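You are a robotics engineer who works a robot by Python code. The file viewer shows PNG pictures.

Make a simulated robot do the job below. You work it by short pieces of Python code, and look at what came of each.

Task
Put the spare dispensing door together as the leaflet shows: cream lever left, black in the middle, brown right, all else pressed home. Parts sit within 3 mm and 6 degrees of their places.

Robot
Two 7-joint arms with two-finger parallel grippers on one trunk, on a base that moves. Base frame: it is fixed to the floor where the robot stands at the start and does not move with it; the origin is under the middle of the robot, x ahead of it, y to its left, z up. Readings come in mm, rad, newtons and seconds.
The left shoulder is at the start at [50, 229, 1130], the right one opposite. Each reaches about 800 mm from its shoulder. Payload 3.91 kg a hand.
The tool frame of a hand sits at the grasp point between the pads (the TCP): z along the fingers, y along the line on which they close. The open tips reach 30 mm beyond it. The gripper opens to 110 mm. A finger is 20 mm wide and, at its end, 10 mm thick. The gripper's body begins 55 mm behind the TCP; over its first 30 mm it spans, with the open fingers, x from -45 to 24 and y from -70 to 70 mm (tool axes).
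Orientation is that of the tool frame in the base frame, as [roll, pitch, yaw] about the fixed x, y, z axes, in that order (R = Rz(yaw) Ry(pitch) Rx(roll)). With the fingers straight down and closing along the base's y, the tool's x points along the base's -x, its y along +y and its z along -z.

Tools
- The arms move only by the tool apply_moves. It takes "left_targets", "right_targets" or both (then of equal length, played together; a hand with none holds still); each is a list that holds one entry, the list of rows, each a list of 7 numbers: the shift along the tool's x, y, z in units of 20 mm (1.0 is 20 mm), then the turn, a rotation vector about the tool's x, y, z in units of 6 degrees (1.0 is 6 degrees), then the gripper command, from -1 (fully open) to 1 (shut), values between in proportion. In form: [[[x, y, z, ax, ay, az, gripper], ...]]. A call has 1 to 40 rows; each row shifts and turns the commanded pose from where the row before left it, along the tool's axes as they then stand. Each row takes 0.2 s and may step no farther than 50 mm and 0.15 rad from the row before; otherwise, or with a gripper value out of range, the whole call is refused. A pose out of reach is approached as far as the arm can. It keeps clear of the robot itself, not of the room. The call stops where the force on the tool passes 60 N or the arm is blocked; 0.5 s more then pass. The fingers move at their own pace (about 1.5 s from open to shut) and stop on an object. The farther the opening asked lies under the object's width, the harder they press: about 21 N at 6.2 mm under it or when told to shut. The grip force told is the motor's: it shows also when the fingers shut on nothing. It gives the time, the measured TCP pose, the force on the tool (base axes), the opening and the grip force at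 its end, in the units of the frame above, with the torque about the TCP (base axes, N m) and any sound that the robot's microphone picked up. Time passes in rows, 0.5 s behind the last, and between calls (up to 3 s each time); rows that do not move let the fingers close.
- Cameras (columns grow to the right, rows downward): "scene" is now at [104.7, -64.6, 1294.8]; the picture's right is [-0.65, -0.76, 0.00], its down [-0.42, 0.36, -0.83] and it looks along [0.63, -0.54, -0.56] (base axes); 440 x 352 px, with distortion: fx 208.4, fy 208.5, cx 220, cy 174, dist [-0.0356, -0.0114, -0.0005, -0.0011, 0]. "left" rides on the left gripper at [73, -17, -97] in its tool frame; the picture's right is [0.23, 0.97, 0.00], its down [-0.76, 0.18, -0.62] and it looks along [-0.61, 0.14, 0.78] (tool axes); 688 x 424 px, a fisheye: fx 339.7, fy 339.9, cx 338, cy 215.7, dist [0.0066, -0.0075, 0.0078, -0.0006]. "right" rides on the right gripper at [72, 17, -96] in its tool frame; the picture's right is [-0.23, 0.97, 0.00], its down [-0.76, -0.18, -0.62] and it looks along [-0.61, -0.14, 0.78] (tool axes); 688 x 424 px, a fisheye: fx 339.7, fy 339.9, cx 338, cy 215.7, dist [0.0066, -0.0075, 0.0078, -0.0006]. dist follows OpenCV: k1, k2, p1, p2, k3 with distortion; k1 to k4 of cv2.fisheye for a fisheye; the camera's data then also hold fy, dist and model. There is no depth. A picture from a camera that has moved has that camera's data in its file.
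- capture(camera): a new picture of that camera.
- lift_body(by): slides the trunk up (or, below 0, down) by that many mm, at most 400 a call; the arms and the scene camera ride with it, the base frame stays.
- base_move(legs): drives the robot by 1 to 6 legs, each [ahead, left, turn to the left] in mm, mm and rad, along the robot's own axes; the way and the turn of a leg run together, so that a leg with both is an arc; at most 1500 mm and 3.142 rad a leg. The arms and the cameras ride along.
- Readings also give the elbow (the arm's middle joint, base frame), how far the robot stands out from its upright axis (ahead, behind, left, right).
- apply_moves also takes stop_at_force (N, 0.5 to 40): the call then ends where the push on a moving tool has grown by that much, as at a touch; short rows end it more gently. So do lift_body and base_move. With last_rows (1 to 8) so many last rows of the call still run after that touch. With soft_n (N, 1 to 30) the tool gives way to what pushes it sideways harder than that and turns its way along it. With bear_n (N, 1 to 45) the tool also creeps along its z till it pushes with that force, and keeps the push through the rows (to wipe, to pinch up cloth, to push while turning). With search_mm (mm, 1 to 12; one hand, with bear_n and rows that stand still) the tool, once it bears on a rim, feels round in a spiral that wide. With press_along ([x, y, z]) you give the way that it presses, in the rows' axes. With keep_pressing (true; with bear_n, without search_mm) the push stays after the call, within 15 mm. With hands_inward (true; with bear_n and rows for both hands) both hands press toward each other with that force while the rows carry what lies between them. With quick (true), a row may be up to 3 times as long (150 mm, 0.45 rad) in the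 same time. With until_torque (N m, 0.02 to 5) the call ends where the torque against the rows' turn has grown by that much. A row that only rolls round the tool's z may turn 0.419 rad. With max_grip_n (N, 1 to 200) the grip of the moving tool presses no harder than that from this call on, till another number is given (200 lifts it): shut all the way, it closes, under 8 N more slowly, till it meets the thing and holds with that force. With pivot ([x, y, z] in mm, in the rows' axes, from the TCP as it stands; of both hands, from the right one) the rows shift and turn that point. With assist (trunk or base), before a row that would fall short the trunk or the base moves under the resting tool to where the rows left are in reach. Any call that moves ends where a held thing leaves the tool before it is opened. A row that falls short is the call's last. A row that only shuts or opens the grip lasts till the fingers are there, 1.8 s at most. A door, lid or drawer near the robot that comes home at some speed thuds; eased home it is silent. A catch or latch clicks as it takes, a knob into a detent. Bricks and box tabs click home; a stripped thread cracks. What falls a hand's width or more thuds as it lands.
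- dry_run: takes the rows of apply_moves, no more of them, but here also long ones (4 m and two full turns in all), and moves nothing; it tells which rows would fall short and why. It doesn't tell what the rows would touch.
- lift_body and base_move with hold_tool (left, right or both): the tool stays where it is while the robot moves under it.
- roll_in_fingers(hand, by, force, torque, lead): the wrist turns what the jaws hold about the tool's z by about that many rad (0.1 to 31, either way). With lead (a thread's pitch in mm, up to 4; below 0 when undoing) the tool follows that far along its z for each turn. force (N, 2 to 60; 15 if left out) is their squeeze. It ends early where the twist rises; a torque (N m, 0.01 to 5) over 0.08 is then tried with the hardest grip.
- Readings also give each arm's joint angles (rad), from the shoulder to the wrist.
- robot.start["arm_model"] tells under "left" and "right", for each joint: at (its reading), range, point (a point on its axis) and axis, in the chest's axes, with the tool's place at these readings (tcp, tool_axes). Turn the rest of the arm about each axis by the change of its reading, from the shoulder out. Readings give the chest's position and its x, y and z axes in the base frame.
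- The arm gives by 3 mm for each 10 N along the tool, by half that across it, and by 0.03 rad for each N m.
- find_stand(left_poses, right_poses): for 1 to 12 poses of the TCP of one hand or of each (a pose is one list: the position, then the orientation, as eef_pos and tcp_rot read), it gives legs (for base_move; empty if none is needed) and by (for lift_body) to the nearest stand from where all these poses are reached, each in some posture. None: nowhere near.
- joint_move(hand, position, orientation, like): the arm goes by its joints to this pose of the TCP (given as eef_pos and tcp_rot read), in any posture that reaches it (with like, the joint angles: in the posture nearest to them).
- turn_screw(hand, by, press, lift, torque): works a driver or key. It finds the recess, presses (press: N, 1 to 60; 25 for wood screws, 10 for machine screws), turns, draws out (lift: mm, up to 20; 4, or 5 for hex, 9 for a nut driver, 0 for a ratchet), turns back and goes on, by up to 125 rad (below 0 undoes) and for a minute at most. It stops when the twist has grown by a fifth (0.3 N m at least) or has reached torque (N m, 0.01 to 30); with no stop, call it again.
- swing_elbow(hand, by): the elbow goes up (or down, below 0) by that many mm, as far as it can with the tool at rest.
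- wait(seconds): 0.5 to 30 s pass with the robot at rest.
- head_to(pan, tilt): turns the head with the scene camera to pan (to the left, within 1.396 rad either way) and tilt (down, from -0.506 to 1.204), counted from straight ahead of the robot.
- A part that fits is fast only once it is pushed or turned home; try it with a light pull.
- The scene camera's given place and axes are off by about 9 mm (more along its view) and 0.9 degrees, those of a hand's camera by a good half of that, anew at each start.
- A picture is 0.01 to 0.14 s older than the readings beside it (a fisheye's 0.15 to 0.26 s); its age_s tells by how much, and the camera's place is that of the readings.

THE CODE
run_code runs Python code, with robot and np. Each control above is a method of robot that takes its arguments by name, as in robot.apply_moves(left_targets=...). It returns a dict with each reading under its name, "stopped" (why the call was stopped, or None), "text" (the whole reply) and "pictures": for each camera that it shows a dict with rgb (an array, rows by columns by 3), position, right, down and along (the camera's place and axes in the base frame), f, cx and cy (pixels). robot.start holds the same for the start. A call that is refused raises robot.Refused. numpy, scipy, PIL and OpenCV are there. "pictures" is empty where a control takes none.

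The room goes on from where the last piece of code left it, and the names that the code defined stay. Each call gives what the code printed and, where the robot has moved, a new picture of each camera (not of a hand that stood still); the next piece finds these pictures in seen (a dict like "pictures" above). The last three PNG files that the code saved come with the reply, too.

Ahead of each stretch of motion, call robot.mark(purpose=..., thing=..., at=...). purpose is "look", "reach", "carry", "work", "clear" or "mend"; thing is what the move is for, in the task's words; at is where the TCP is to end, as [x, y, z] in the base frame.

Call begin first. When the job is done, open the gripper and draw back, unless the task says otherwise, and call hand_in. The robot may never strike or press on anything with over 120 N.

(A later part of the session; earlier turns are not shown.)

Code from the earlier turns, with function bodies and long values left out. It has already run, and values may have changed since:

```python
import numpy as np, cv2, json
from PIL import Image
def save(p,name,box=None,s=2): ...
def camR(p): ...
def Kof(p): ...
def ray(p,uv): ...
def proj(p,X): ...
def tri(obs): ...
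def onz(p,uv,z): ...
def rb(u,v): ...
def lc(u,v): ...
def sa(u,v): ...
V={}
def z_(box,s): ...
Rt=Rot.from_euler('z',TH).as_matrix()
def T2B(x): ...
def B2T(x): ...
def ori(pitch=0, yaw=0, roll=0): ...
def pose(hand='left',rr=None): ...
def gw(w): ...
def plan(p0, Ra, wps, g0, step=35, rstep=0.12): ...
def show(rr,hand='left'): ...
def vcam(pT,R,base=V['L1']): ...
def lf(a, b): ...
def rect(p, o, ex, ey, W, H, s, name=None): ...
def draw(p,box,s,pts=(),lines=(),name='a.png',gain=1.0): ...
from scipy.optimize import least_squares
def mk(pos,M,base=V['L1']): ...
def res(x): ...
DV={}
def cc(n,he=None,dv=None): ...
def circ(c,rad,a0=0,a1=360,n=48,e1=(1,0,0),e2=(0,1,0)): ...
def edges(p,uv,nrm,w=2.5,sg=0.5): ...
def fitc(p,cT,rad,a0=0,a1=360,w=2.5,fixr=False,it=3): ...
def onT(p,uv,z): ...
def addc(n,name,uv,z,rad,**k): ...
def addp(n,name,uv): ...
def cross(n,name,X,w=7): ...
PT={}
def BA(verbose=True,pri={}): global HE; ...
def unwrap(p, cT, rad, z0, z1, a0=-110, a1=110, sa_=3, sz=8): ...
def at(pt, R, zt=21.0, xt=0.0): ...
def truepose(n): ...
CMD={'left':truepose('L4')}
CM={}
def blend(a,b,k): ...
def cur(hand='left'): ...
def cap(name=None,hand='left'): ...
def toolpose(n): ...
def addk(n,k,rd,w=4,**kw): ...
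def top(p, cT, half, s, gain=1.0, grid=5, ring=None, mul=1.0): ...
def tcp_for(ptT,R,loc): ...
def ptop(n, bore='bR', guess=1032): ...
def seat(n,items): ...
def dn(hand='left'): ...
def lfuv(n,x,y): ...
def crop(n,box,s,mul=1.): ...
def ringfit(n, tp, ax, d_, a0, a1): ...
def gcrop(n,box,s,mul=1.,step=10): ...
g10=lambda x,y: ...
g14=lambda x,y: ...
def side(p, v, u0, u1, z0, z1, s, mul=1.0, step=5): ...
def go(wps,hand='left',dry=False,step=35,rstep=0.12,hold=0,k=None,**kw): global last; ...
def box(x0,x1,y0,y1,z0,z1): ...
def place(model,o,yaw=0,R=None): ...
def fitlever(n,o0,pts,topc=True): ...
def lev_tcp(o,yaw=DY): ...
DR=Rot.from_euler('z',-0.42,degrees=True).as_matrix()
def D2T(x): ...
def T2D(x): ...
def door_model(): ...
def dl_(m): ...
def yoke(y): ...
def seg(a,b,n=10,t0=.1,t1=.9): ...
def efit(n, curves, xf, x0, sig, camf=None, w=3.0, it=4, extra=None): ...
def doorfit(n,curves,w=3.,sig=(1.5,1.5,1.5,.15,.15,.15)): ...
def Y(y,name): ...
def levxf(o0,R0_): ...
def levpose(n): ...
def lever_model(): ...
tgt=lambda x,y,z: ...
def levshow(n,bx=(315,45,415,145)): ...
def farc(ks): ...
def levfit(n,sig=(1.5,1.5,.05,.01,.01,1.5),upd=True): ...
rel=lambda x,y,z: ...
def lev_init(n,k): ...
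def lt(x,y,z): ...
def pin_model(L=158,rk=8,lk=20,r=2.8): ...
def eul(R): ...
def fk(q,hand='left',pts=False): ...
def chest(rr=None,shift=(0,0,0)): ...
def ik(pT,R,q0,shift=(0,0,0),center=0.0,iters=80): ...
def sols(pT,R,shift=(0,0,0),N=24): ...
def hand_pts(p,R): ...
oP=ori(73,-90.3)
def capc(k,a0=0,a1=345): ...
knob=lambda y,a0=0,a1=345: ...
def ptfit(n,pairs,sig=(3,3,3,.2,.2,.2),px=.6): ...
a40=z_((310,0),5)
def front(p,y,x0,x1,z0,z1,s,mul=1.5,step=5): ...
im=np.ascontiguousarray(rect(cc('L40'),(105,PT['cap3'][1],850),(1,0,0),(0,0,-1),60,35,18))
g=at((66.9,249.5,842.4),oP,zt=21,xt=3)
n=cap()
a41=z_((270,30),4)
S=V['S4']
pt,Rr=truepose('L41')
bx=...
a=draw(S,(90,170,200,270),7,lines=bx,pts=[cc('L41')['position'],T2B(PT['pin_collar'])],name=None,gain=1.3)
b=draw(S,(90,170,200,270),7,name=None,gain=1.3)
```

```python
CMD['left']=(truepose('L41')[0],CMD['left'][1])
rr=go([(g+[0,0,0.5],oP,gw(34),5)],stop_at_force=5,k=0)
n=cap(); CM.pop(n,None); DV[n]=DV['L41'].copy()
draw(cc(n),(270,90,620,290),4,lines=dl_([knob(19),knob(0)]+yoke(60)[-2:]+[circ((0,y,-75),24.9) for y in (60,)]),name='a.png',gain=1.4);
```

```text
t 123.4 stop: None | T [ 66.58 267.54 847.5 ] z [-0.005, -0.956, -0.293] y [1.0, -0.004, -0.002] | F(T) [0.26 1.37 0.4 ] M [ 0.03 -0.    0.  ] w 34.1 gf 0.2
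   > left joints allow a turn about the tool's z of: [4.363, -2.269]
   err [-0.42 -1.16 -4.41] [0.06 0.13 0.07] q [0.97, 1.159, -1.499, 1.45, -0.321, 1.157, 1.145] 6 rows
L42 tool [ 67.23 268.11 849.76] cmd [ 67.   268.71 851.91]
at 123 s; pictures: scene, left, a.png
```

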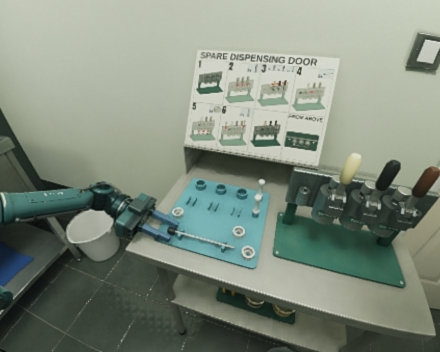

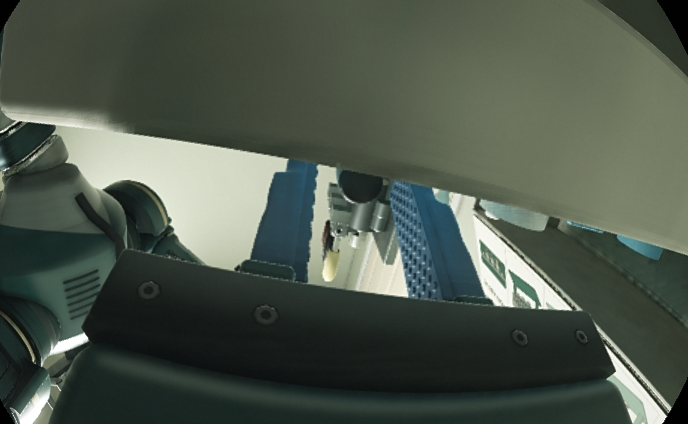

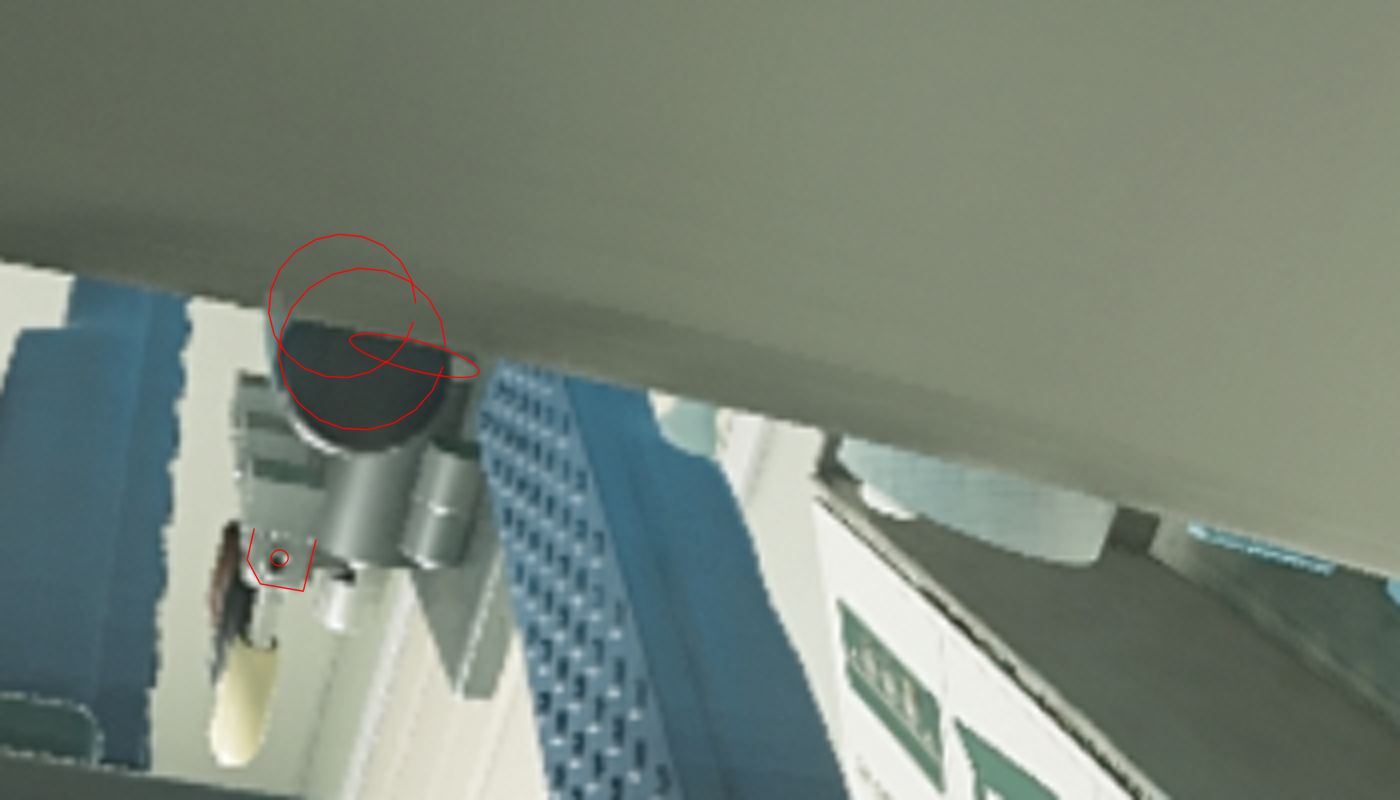

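```python
c0_=cur()
rr=go([(c0_+[0,0,1.8],None,gw(24)),(c0_+[0,0,1.8],None,1.0)],k=0)
n=cap(); CM.pop(n,None); DV[n]=DV['L41'].copy()
Image.fromarray(gcrop(n,(290,140,430,260),8,1.5)).save('a.png')
```

```text
t 124.0 stop: None | T [ 66.48 267.52 848.9 ] z [-0.005, -0.955, -0.296] y [1.0, -0.004, -0.003] | F(T) [0.2  0.04 0.1 ] M [ 0.02 -0.03  0.01] w 16.9 gf 21.3
   > left joints allow a turn about the tool's z of: [4.538, -2.269]
   err [-0.52 -1.18 -4.81] [0.23 0.14 0.07] q [0.972, 1.161, -1.499, 1.454, -0.323, 1.155, 1.148] 2 rows
L43 tool [ 66.9  268.   851.32] cmd [ 67.   268.71 853.71]
at 124 s; pictures: scene, left, a.png
```

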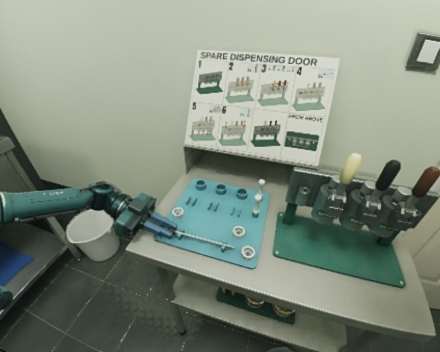

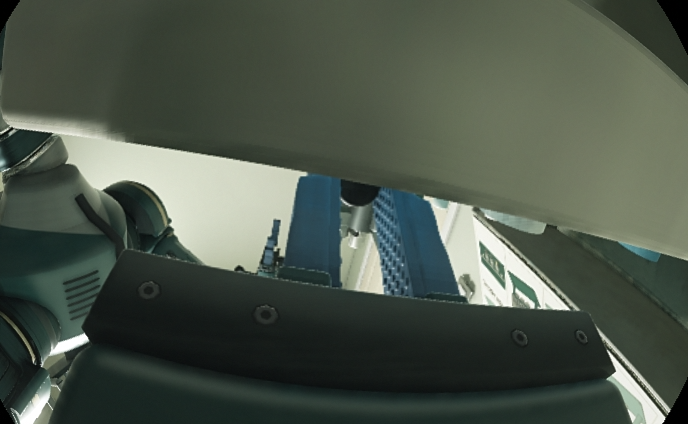

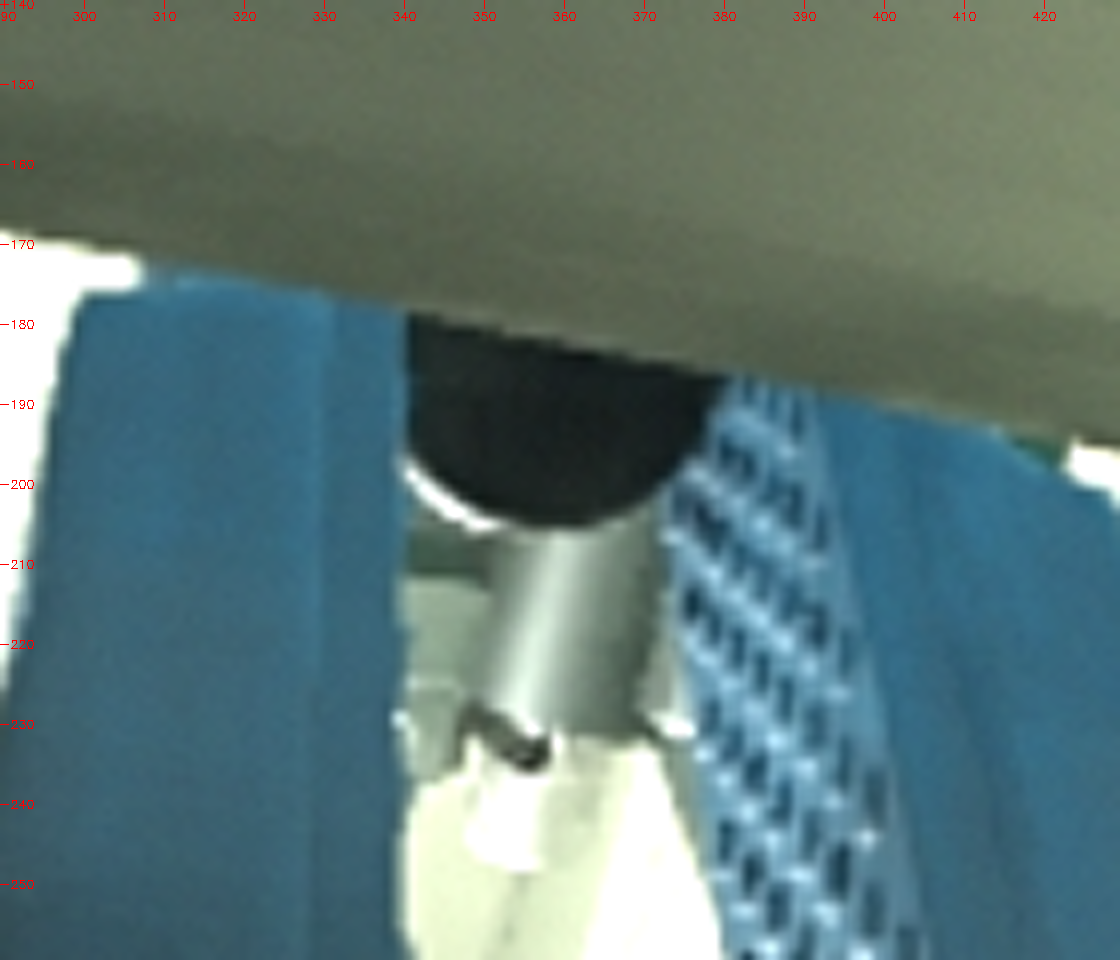

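```python
import inspect
sc=robot.capture(camera='scene')['pictures']['scene']; save(sc,'s.png',s=3)
save(V['L43'],'a.png',s=2)
print(PT.keys()); print(DV.get('L43'))
```

```text
dict_keys(['P1', 'P2', 'cream', 'brown', 'black', 'plugB', 'cap1', 'cap2', 'cap3', 'plugF', 'scrFL', 'P3', 'bR', 'bM', 'bL', 'hL', 'hR', 'M_rl_ro', 'M_rl_ri', 'M_rl_fo', 'M_rl_fi', 'M_ll_ri', 'M_ll_ro', 'M_ll_fi', 'M_ll_fo', 'M_holeRo', 'M_holeLi', 'L_holeRo', 'M_blk_tr', 'M_blk_tl', 'M_blk_br', 'g1', 'g2', 'g3', 'g4', 'g5', 'g6', 'g7', 'plc', 'pR', 'L_holeLi', 'R_holeRi', 'pM', 'scrBL', 'pin_tip', 'pin_collar'])
[ 0.11  2.35  3.71  0.16  0.02 -0.19]
at 124 s; pictures: s.png, a.png
```

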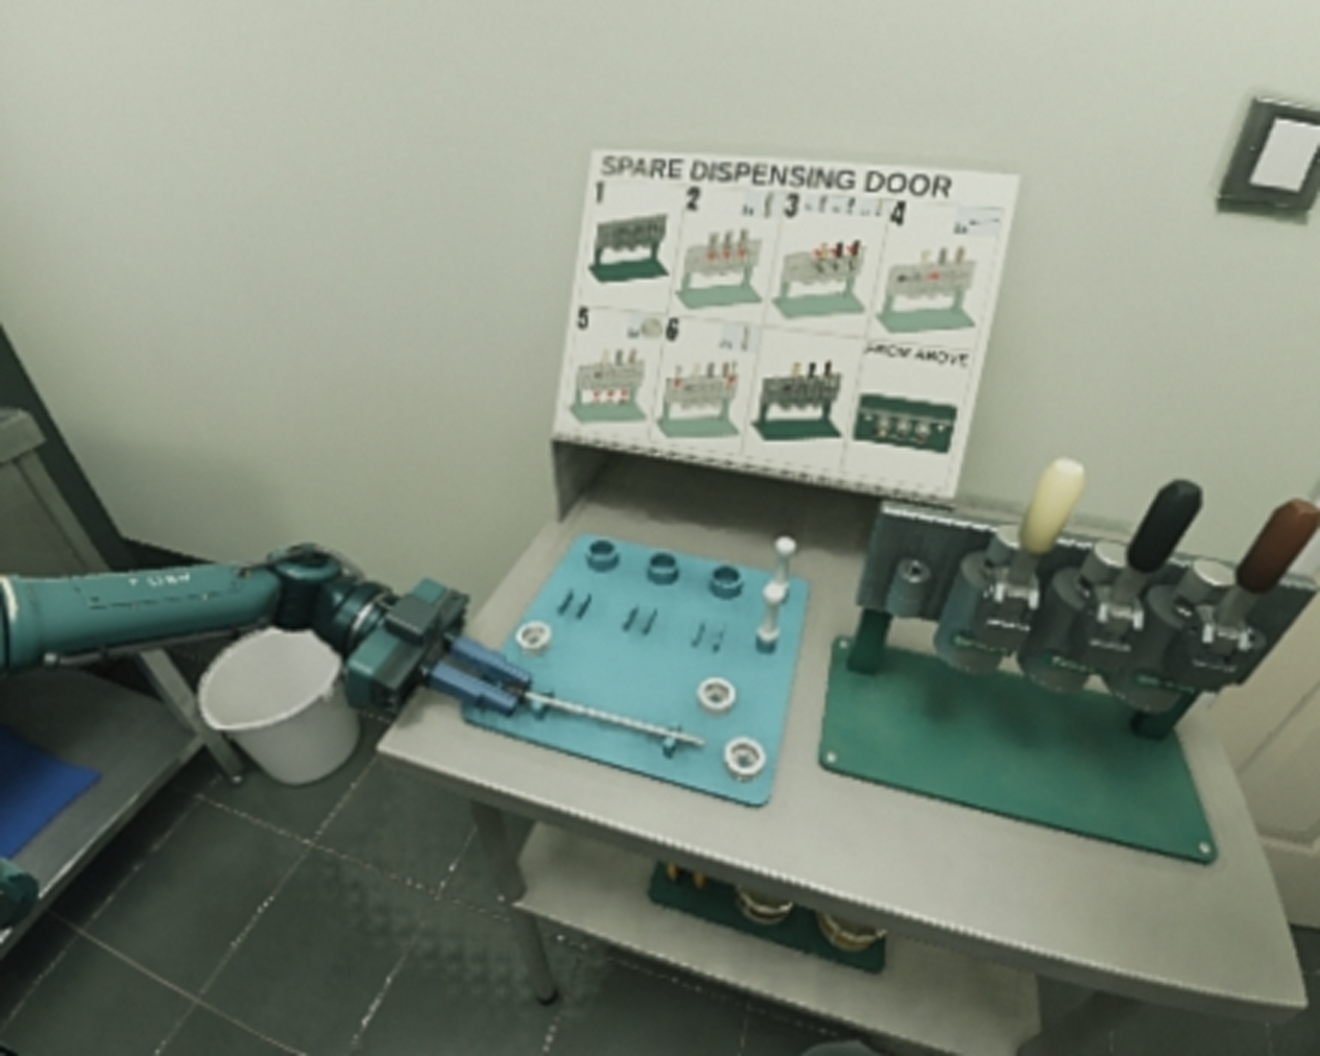

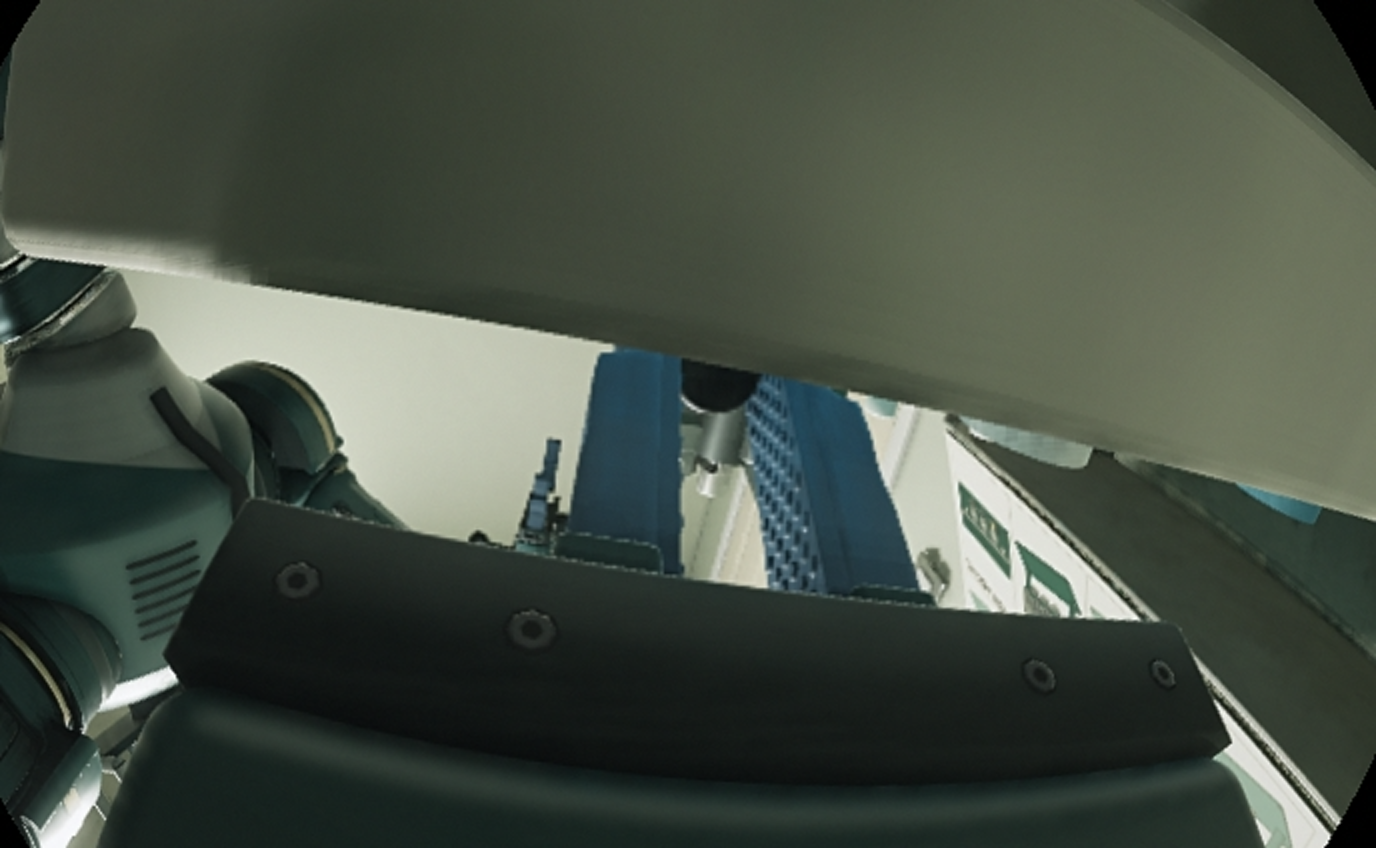

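```python
hp=np.array([116.8,114.,1017.])
robot.mark(purpose='carry',thing='pin',at=T2B(hp).tolist())
c=cur()
wps=[(c+[0,0,24],None,None,12),(c+[0,0,90],None,None,30),((82,240,990),None,None,35),((105,180,1014),None,None,35),((116.8,130,1017),None,None,28),(hp,None,None,10)]
go(wps,dry=True)
go(wps,hold=1)
n=cap(); CM.pop(n,None)
save(V[n],'a.png',s=2)
sc=robot.capture(camera='scene')['pictures']['scene']; save(sc,'s.png',s=3)
```

```text
13 rows; every row is in reach
t 127.0 stop: None | T [ 114.59  111.52 1012.2 ] z [-0.005, -0.957, -0.291] y [1.0, -0.005, 0.0] | F(T) [-1.08  0.92 -0.9 ] M [ 0.05  0.01 -0.02] w 16.6 gf 20.8
   > left joints allow a turn about the tool's z of: [5.236, -1.92]
   err [-2.21 -2.48 -4.8 ] [-0.11 -0.03 -0.  ] q [1.332, 0.97, -1.454, 1.73, -0.487, 0.848, 1.754] 14 rows
L44 tool [ 115.14  111.88 1013.08] cmd [ 115.53  112.57 1014.24]
at 127 s; pictures: scene, left, a.png, s.png
```

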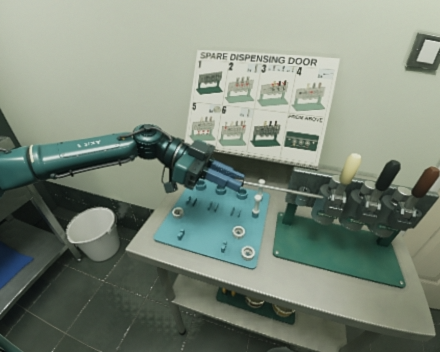

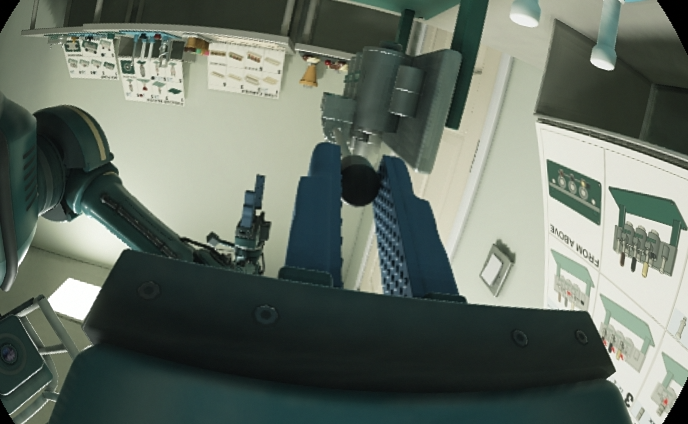

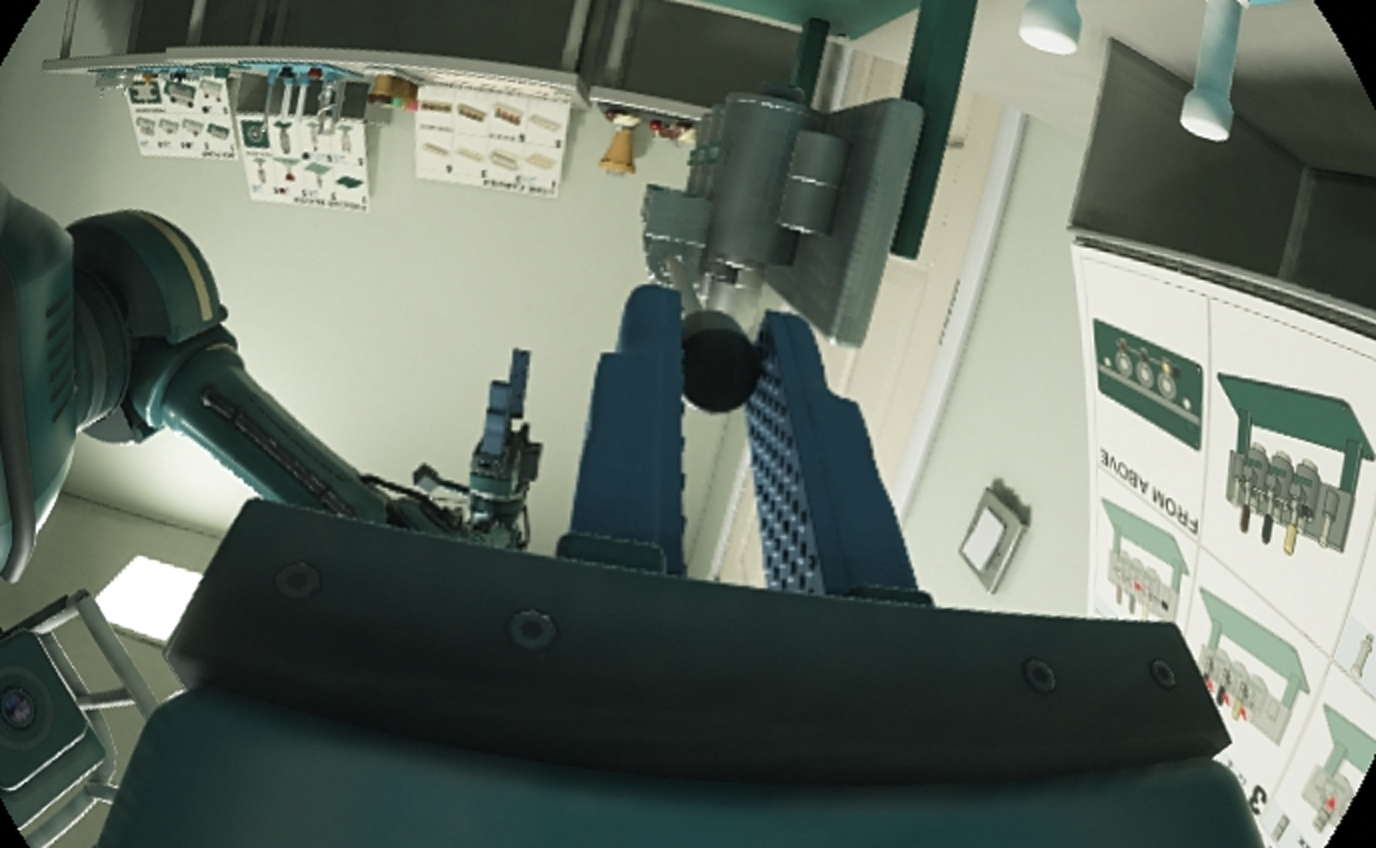

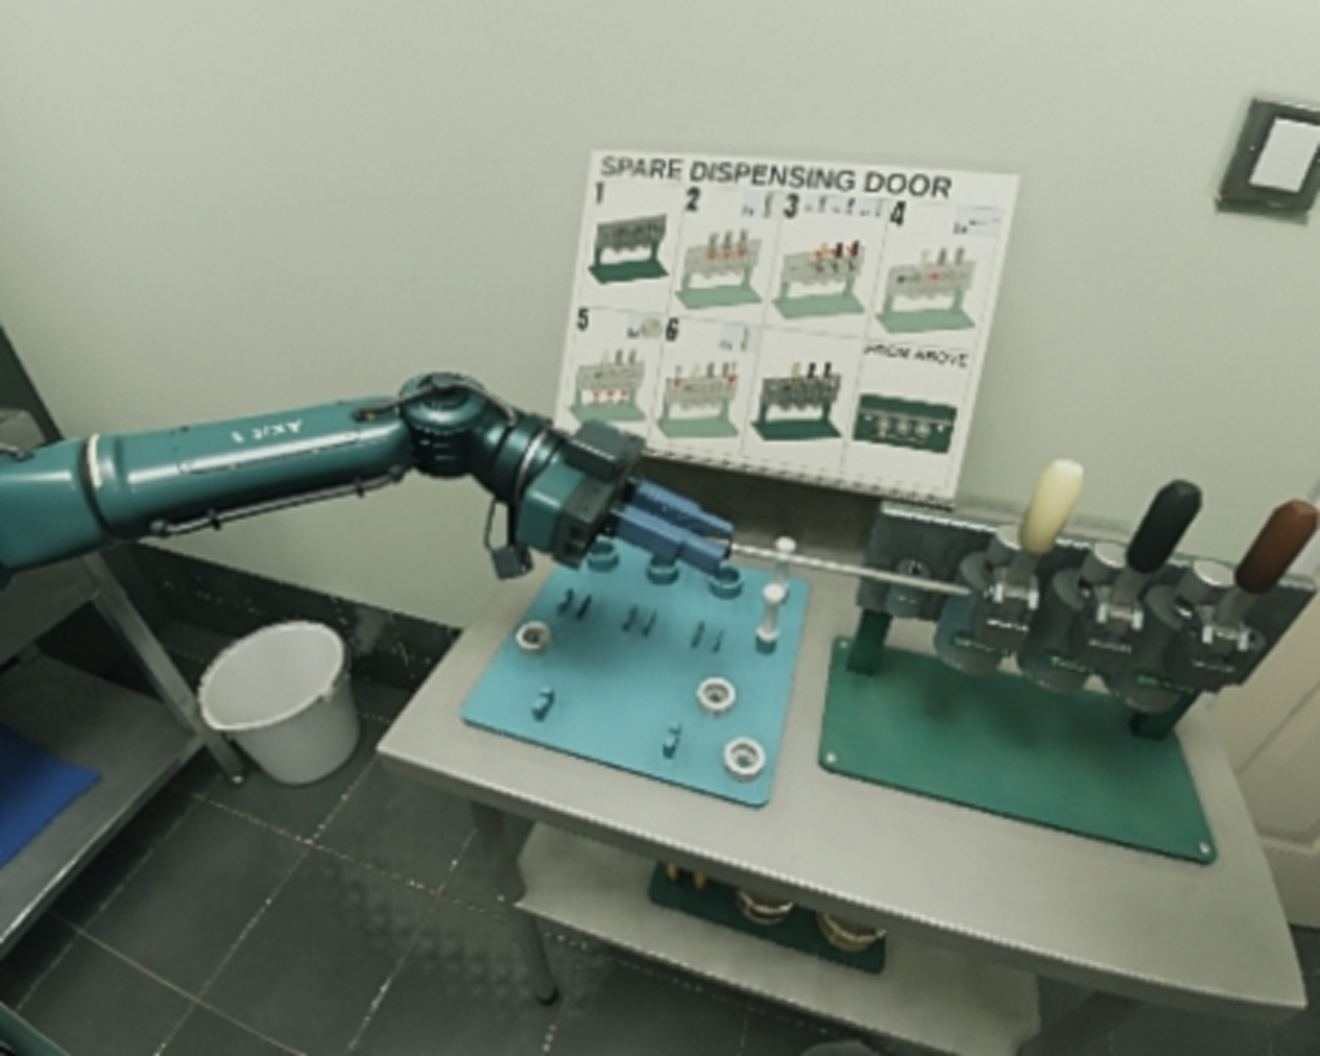

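```python
def avg(camera,N=6):
    ps=[robot.capture(camera=camera)['pictures'][camera] for _ in range(N)]
    p=dict(ps[0]); p['rgb']=np.mean([q['rgb'].astype(float) for q in ps],0).round().astype(np.uint8); return p
V[n]=avg('left'); S1=avg('scene')
bx=(305,80,385,170)
im=gcrop(n,bx,11,1.5); Image.fromarray(im).save('a.png')
tp,tR=toolpose(n)
loc_tip=oP.T@Rt@(PT['pin_tip']-np.array([67,268.7,850.5])); loc_col=oP.T@Rt@(PT['pin_collar']-np.array([67,268.7,850.5])); print(loc_tip,loc_col)
L=[T2B(D2T(m)) for m in yoke(60)]+[T2B(D2T(circ((0,60,z),25))) for z in (0,-75)]+[np.array([tp+tR@loc_tip,tp+tR@loc_col])]
draw(cc(n),bx,11,lines=L,name='b.png',gain=1.4)
V['S1']=S1
Image.fromarray(gcrop('S1',(230,160,360,225),9,1.2)).save('s.png')
```

```text
[-48.1    0.09 185.26] [-2.21  0.08 34.74]
at 127 s; pictures: a.png, b.png, s.png
```

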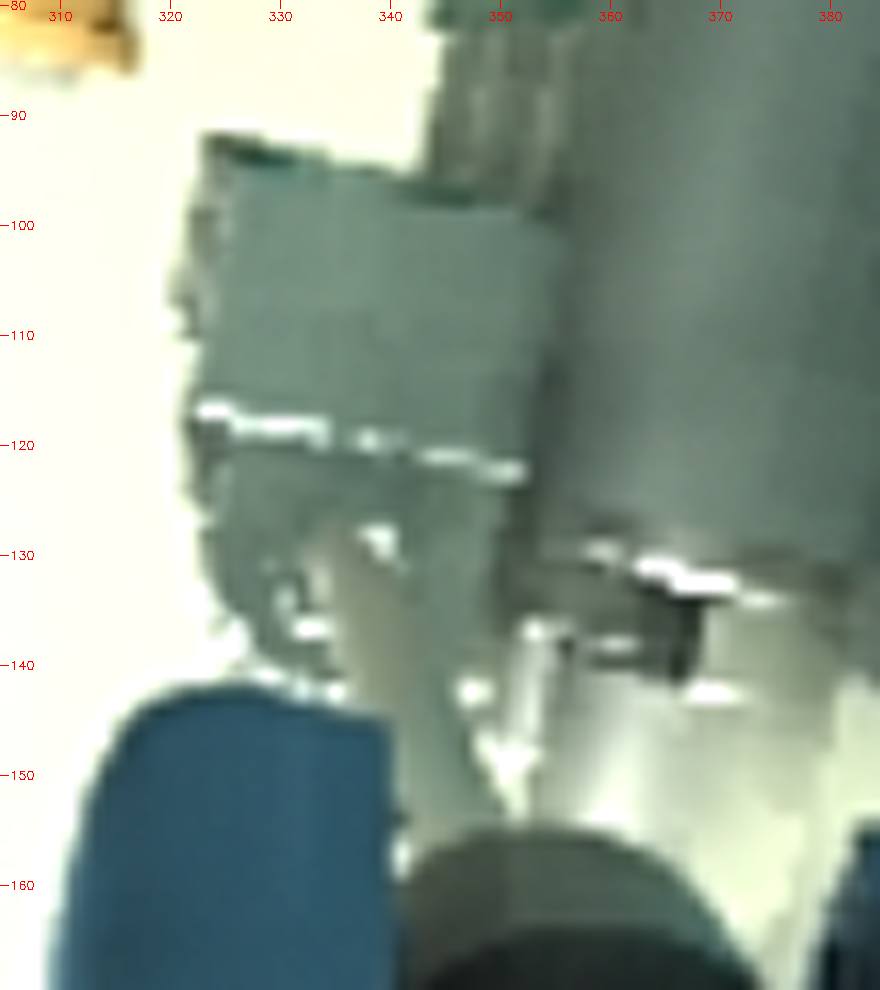

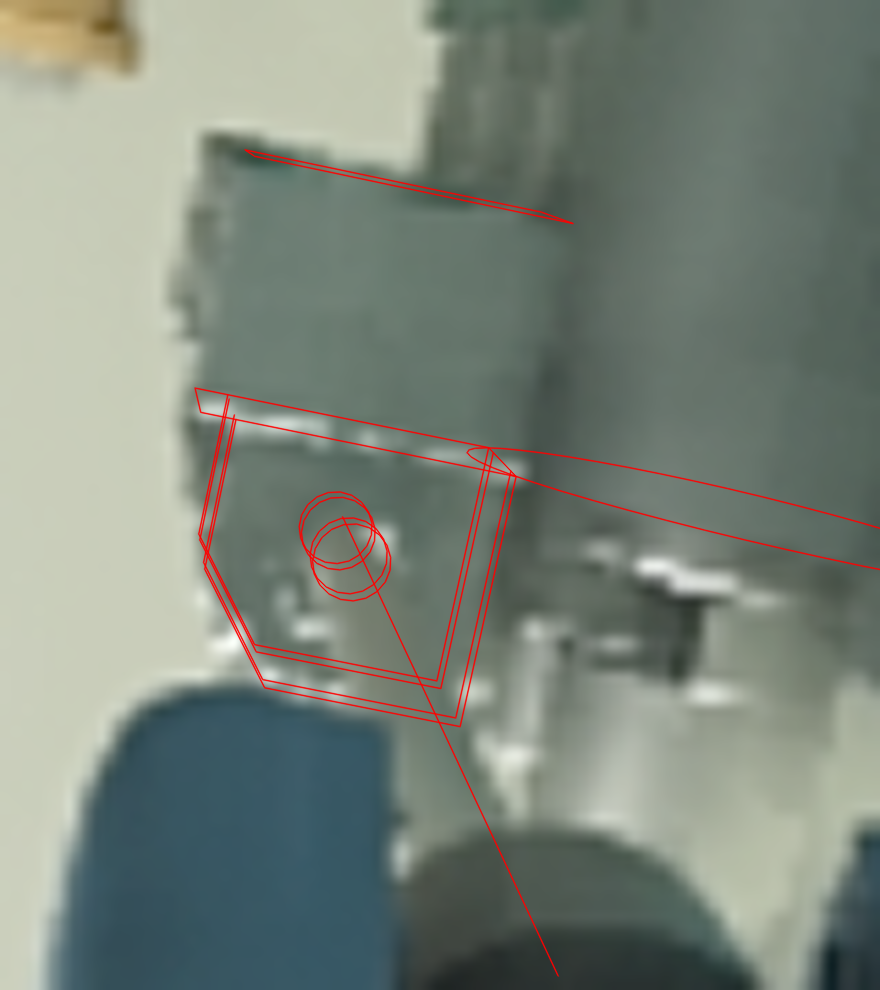

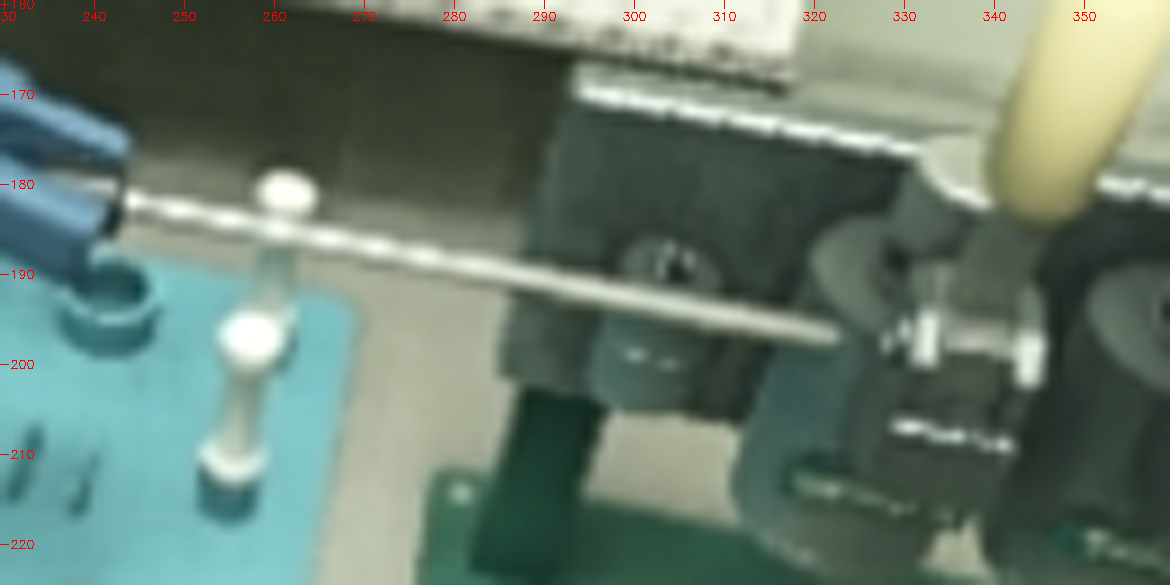

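```python
def stretch(n,box,s,lo,hi,step=5,interp=cv2.INTER_CUBIC):
    im=V[n]['rgb'][box[1]:box[3],box[0]:box[2]].astype(np.float32)
    im=cv2.resize(im,None,fx=s,fy=s,interpolation=interp)
    im=np.clip((im-np.array(lo))/(np.array(hi)-np.array(lo))*255,0,255).astype(np.uint8)
    for x in range(-(-box[0]//step)*step,box[2],step):
        X=int((x-box[0]+.5)*s); cv2.line(im,(X,0),(X,8),(255,0,0),1); cv2.putText(im,str(x),(X-12,20),0,.4,(255,0,0),1)
    for y in range(-(-box[1]//step)*step,box[3],step):
        Y_=int((y-box[1]+.5)*s); cv2.line(im,(0,Y_),(8,Y_),(255,0,0),1); cv2.putText(im,str(y),(10,Y_+4),0,.4,(255,0,0),1)
    return im
V[n]=avg('left',16)
print(V[n]['rgb'][124,330],V[n]['rgb'][135,338],V[n]['rgb'][130,344])
Image.fromarray(stretch(n,(318,112,362,162),20,(45,55,50),(120,130,120))).save('a.png')
Image.fromarray(stretch(n,(318,112,362,162),20,(45,55,50),(120,130,120),interp=cv2.INTER_NEAREST)).save('b.png')
```

```text
[68 83 72] [83 92 77] [70 85 74]
at 127 s; pictures: a.png, b.png
```

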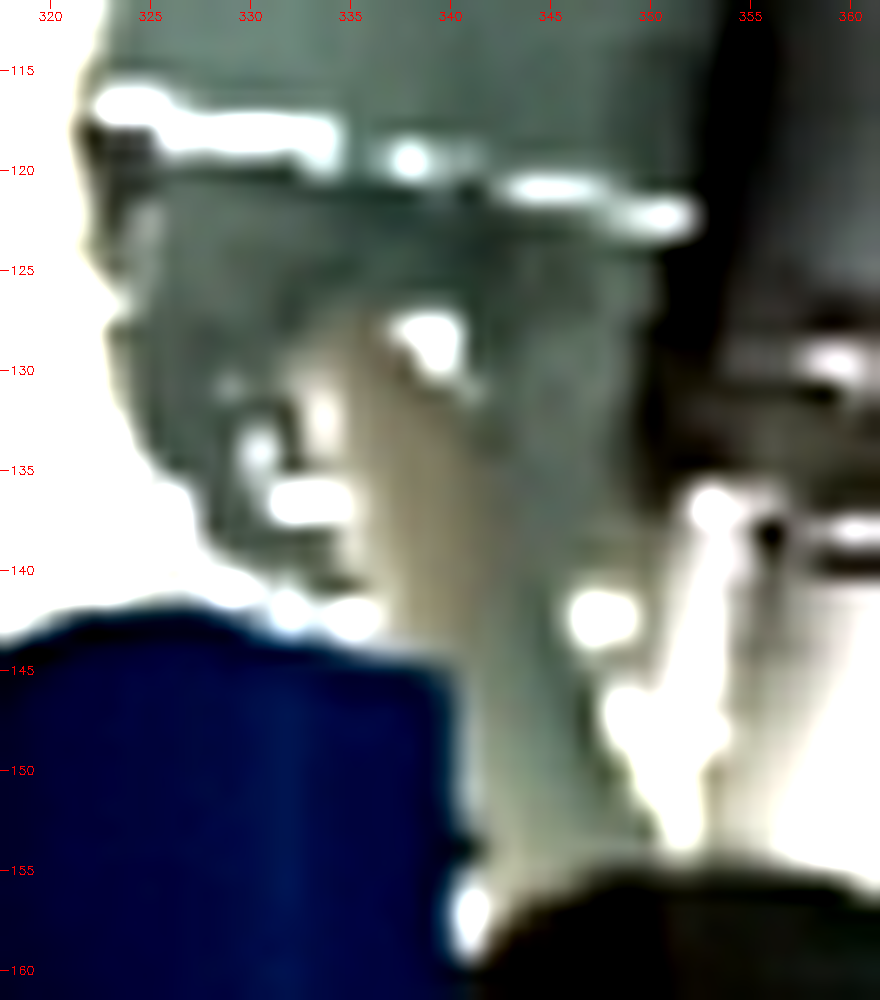

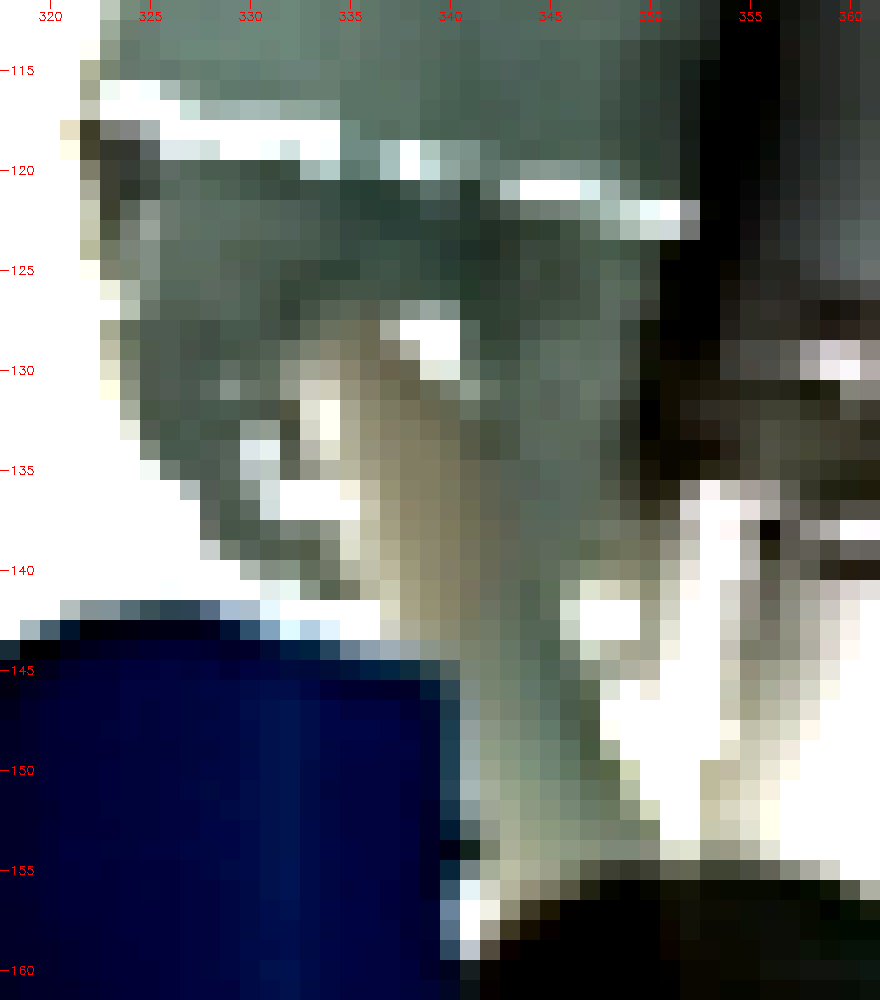

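```python
# door pose in this view
def dproj(n,P,dv=None): return proj(cc(n,dv=dv),T2B(D2T(np.array(P,float))))
# hole rim circle from highlights
H=np.array([(339,128.3),(341,131),(329.3,131),(330.5,134),(332,136.5),(334.3,137)])
s_=least_squares(lambda x:np.hypot(H[:,0]-x[0],H[:,1]-x[1])-x[2],[335,132,5]); print('rim',s_.x,s_.fun)
print('model hole',dproj(n,(-33.9,72,10.3)),'VP',dproj(n,(-33.9,-1e6,10.3)))
L=[T2B(D2T(m)) for y in (60,0,-60) for m in box(-49,-22,y-12,y+12,-22,0)]+[T2B(D2T(circ((0,60,z),25))) for z in (0,-75)]+[T2B(D2T(circ((0,60,-83),11)))]
L+=[T2B(D2T(np.array([[25,143,18],[25,143,-75],[25,-143,-75],[25,-143,18],[25,143,18]],float)))]+[T2B(circ(PT['hL'],11.5))]
L+=[T2B(circ(PT[k],9)) for k in ('plugF','plugB')]
draw(cc(n),(300,0,640,220),4,lines=L,name='a.png',gain=1.4)
Image.fromarray(stretch(n,(330,145,395,215),14,(0,0,0),(90,90,90))).save('b.png')
Image.fromarray(stretch(n,(335,25,425,85),14,(20,20,20),(160,160,160))).save('c.png')
```

```text
rim [335.13 131.7    5.53] [-0.38  0.38  0.34 -0.36  0.2  -0.17]
model hole [336.52 130.96] VP [315.42  85.69]
at 127 s; pictures: a.png, b.png, c.png
```

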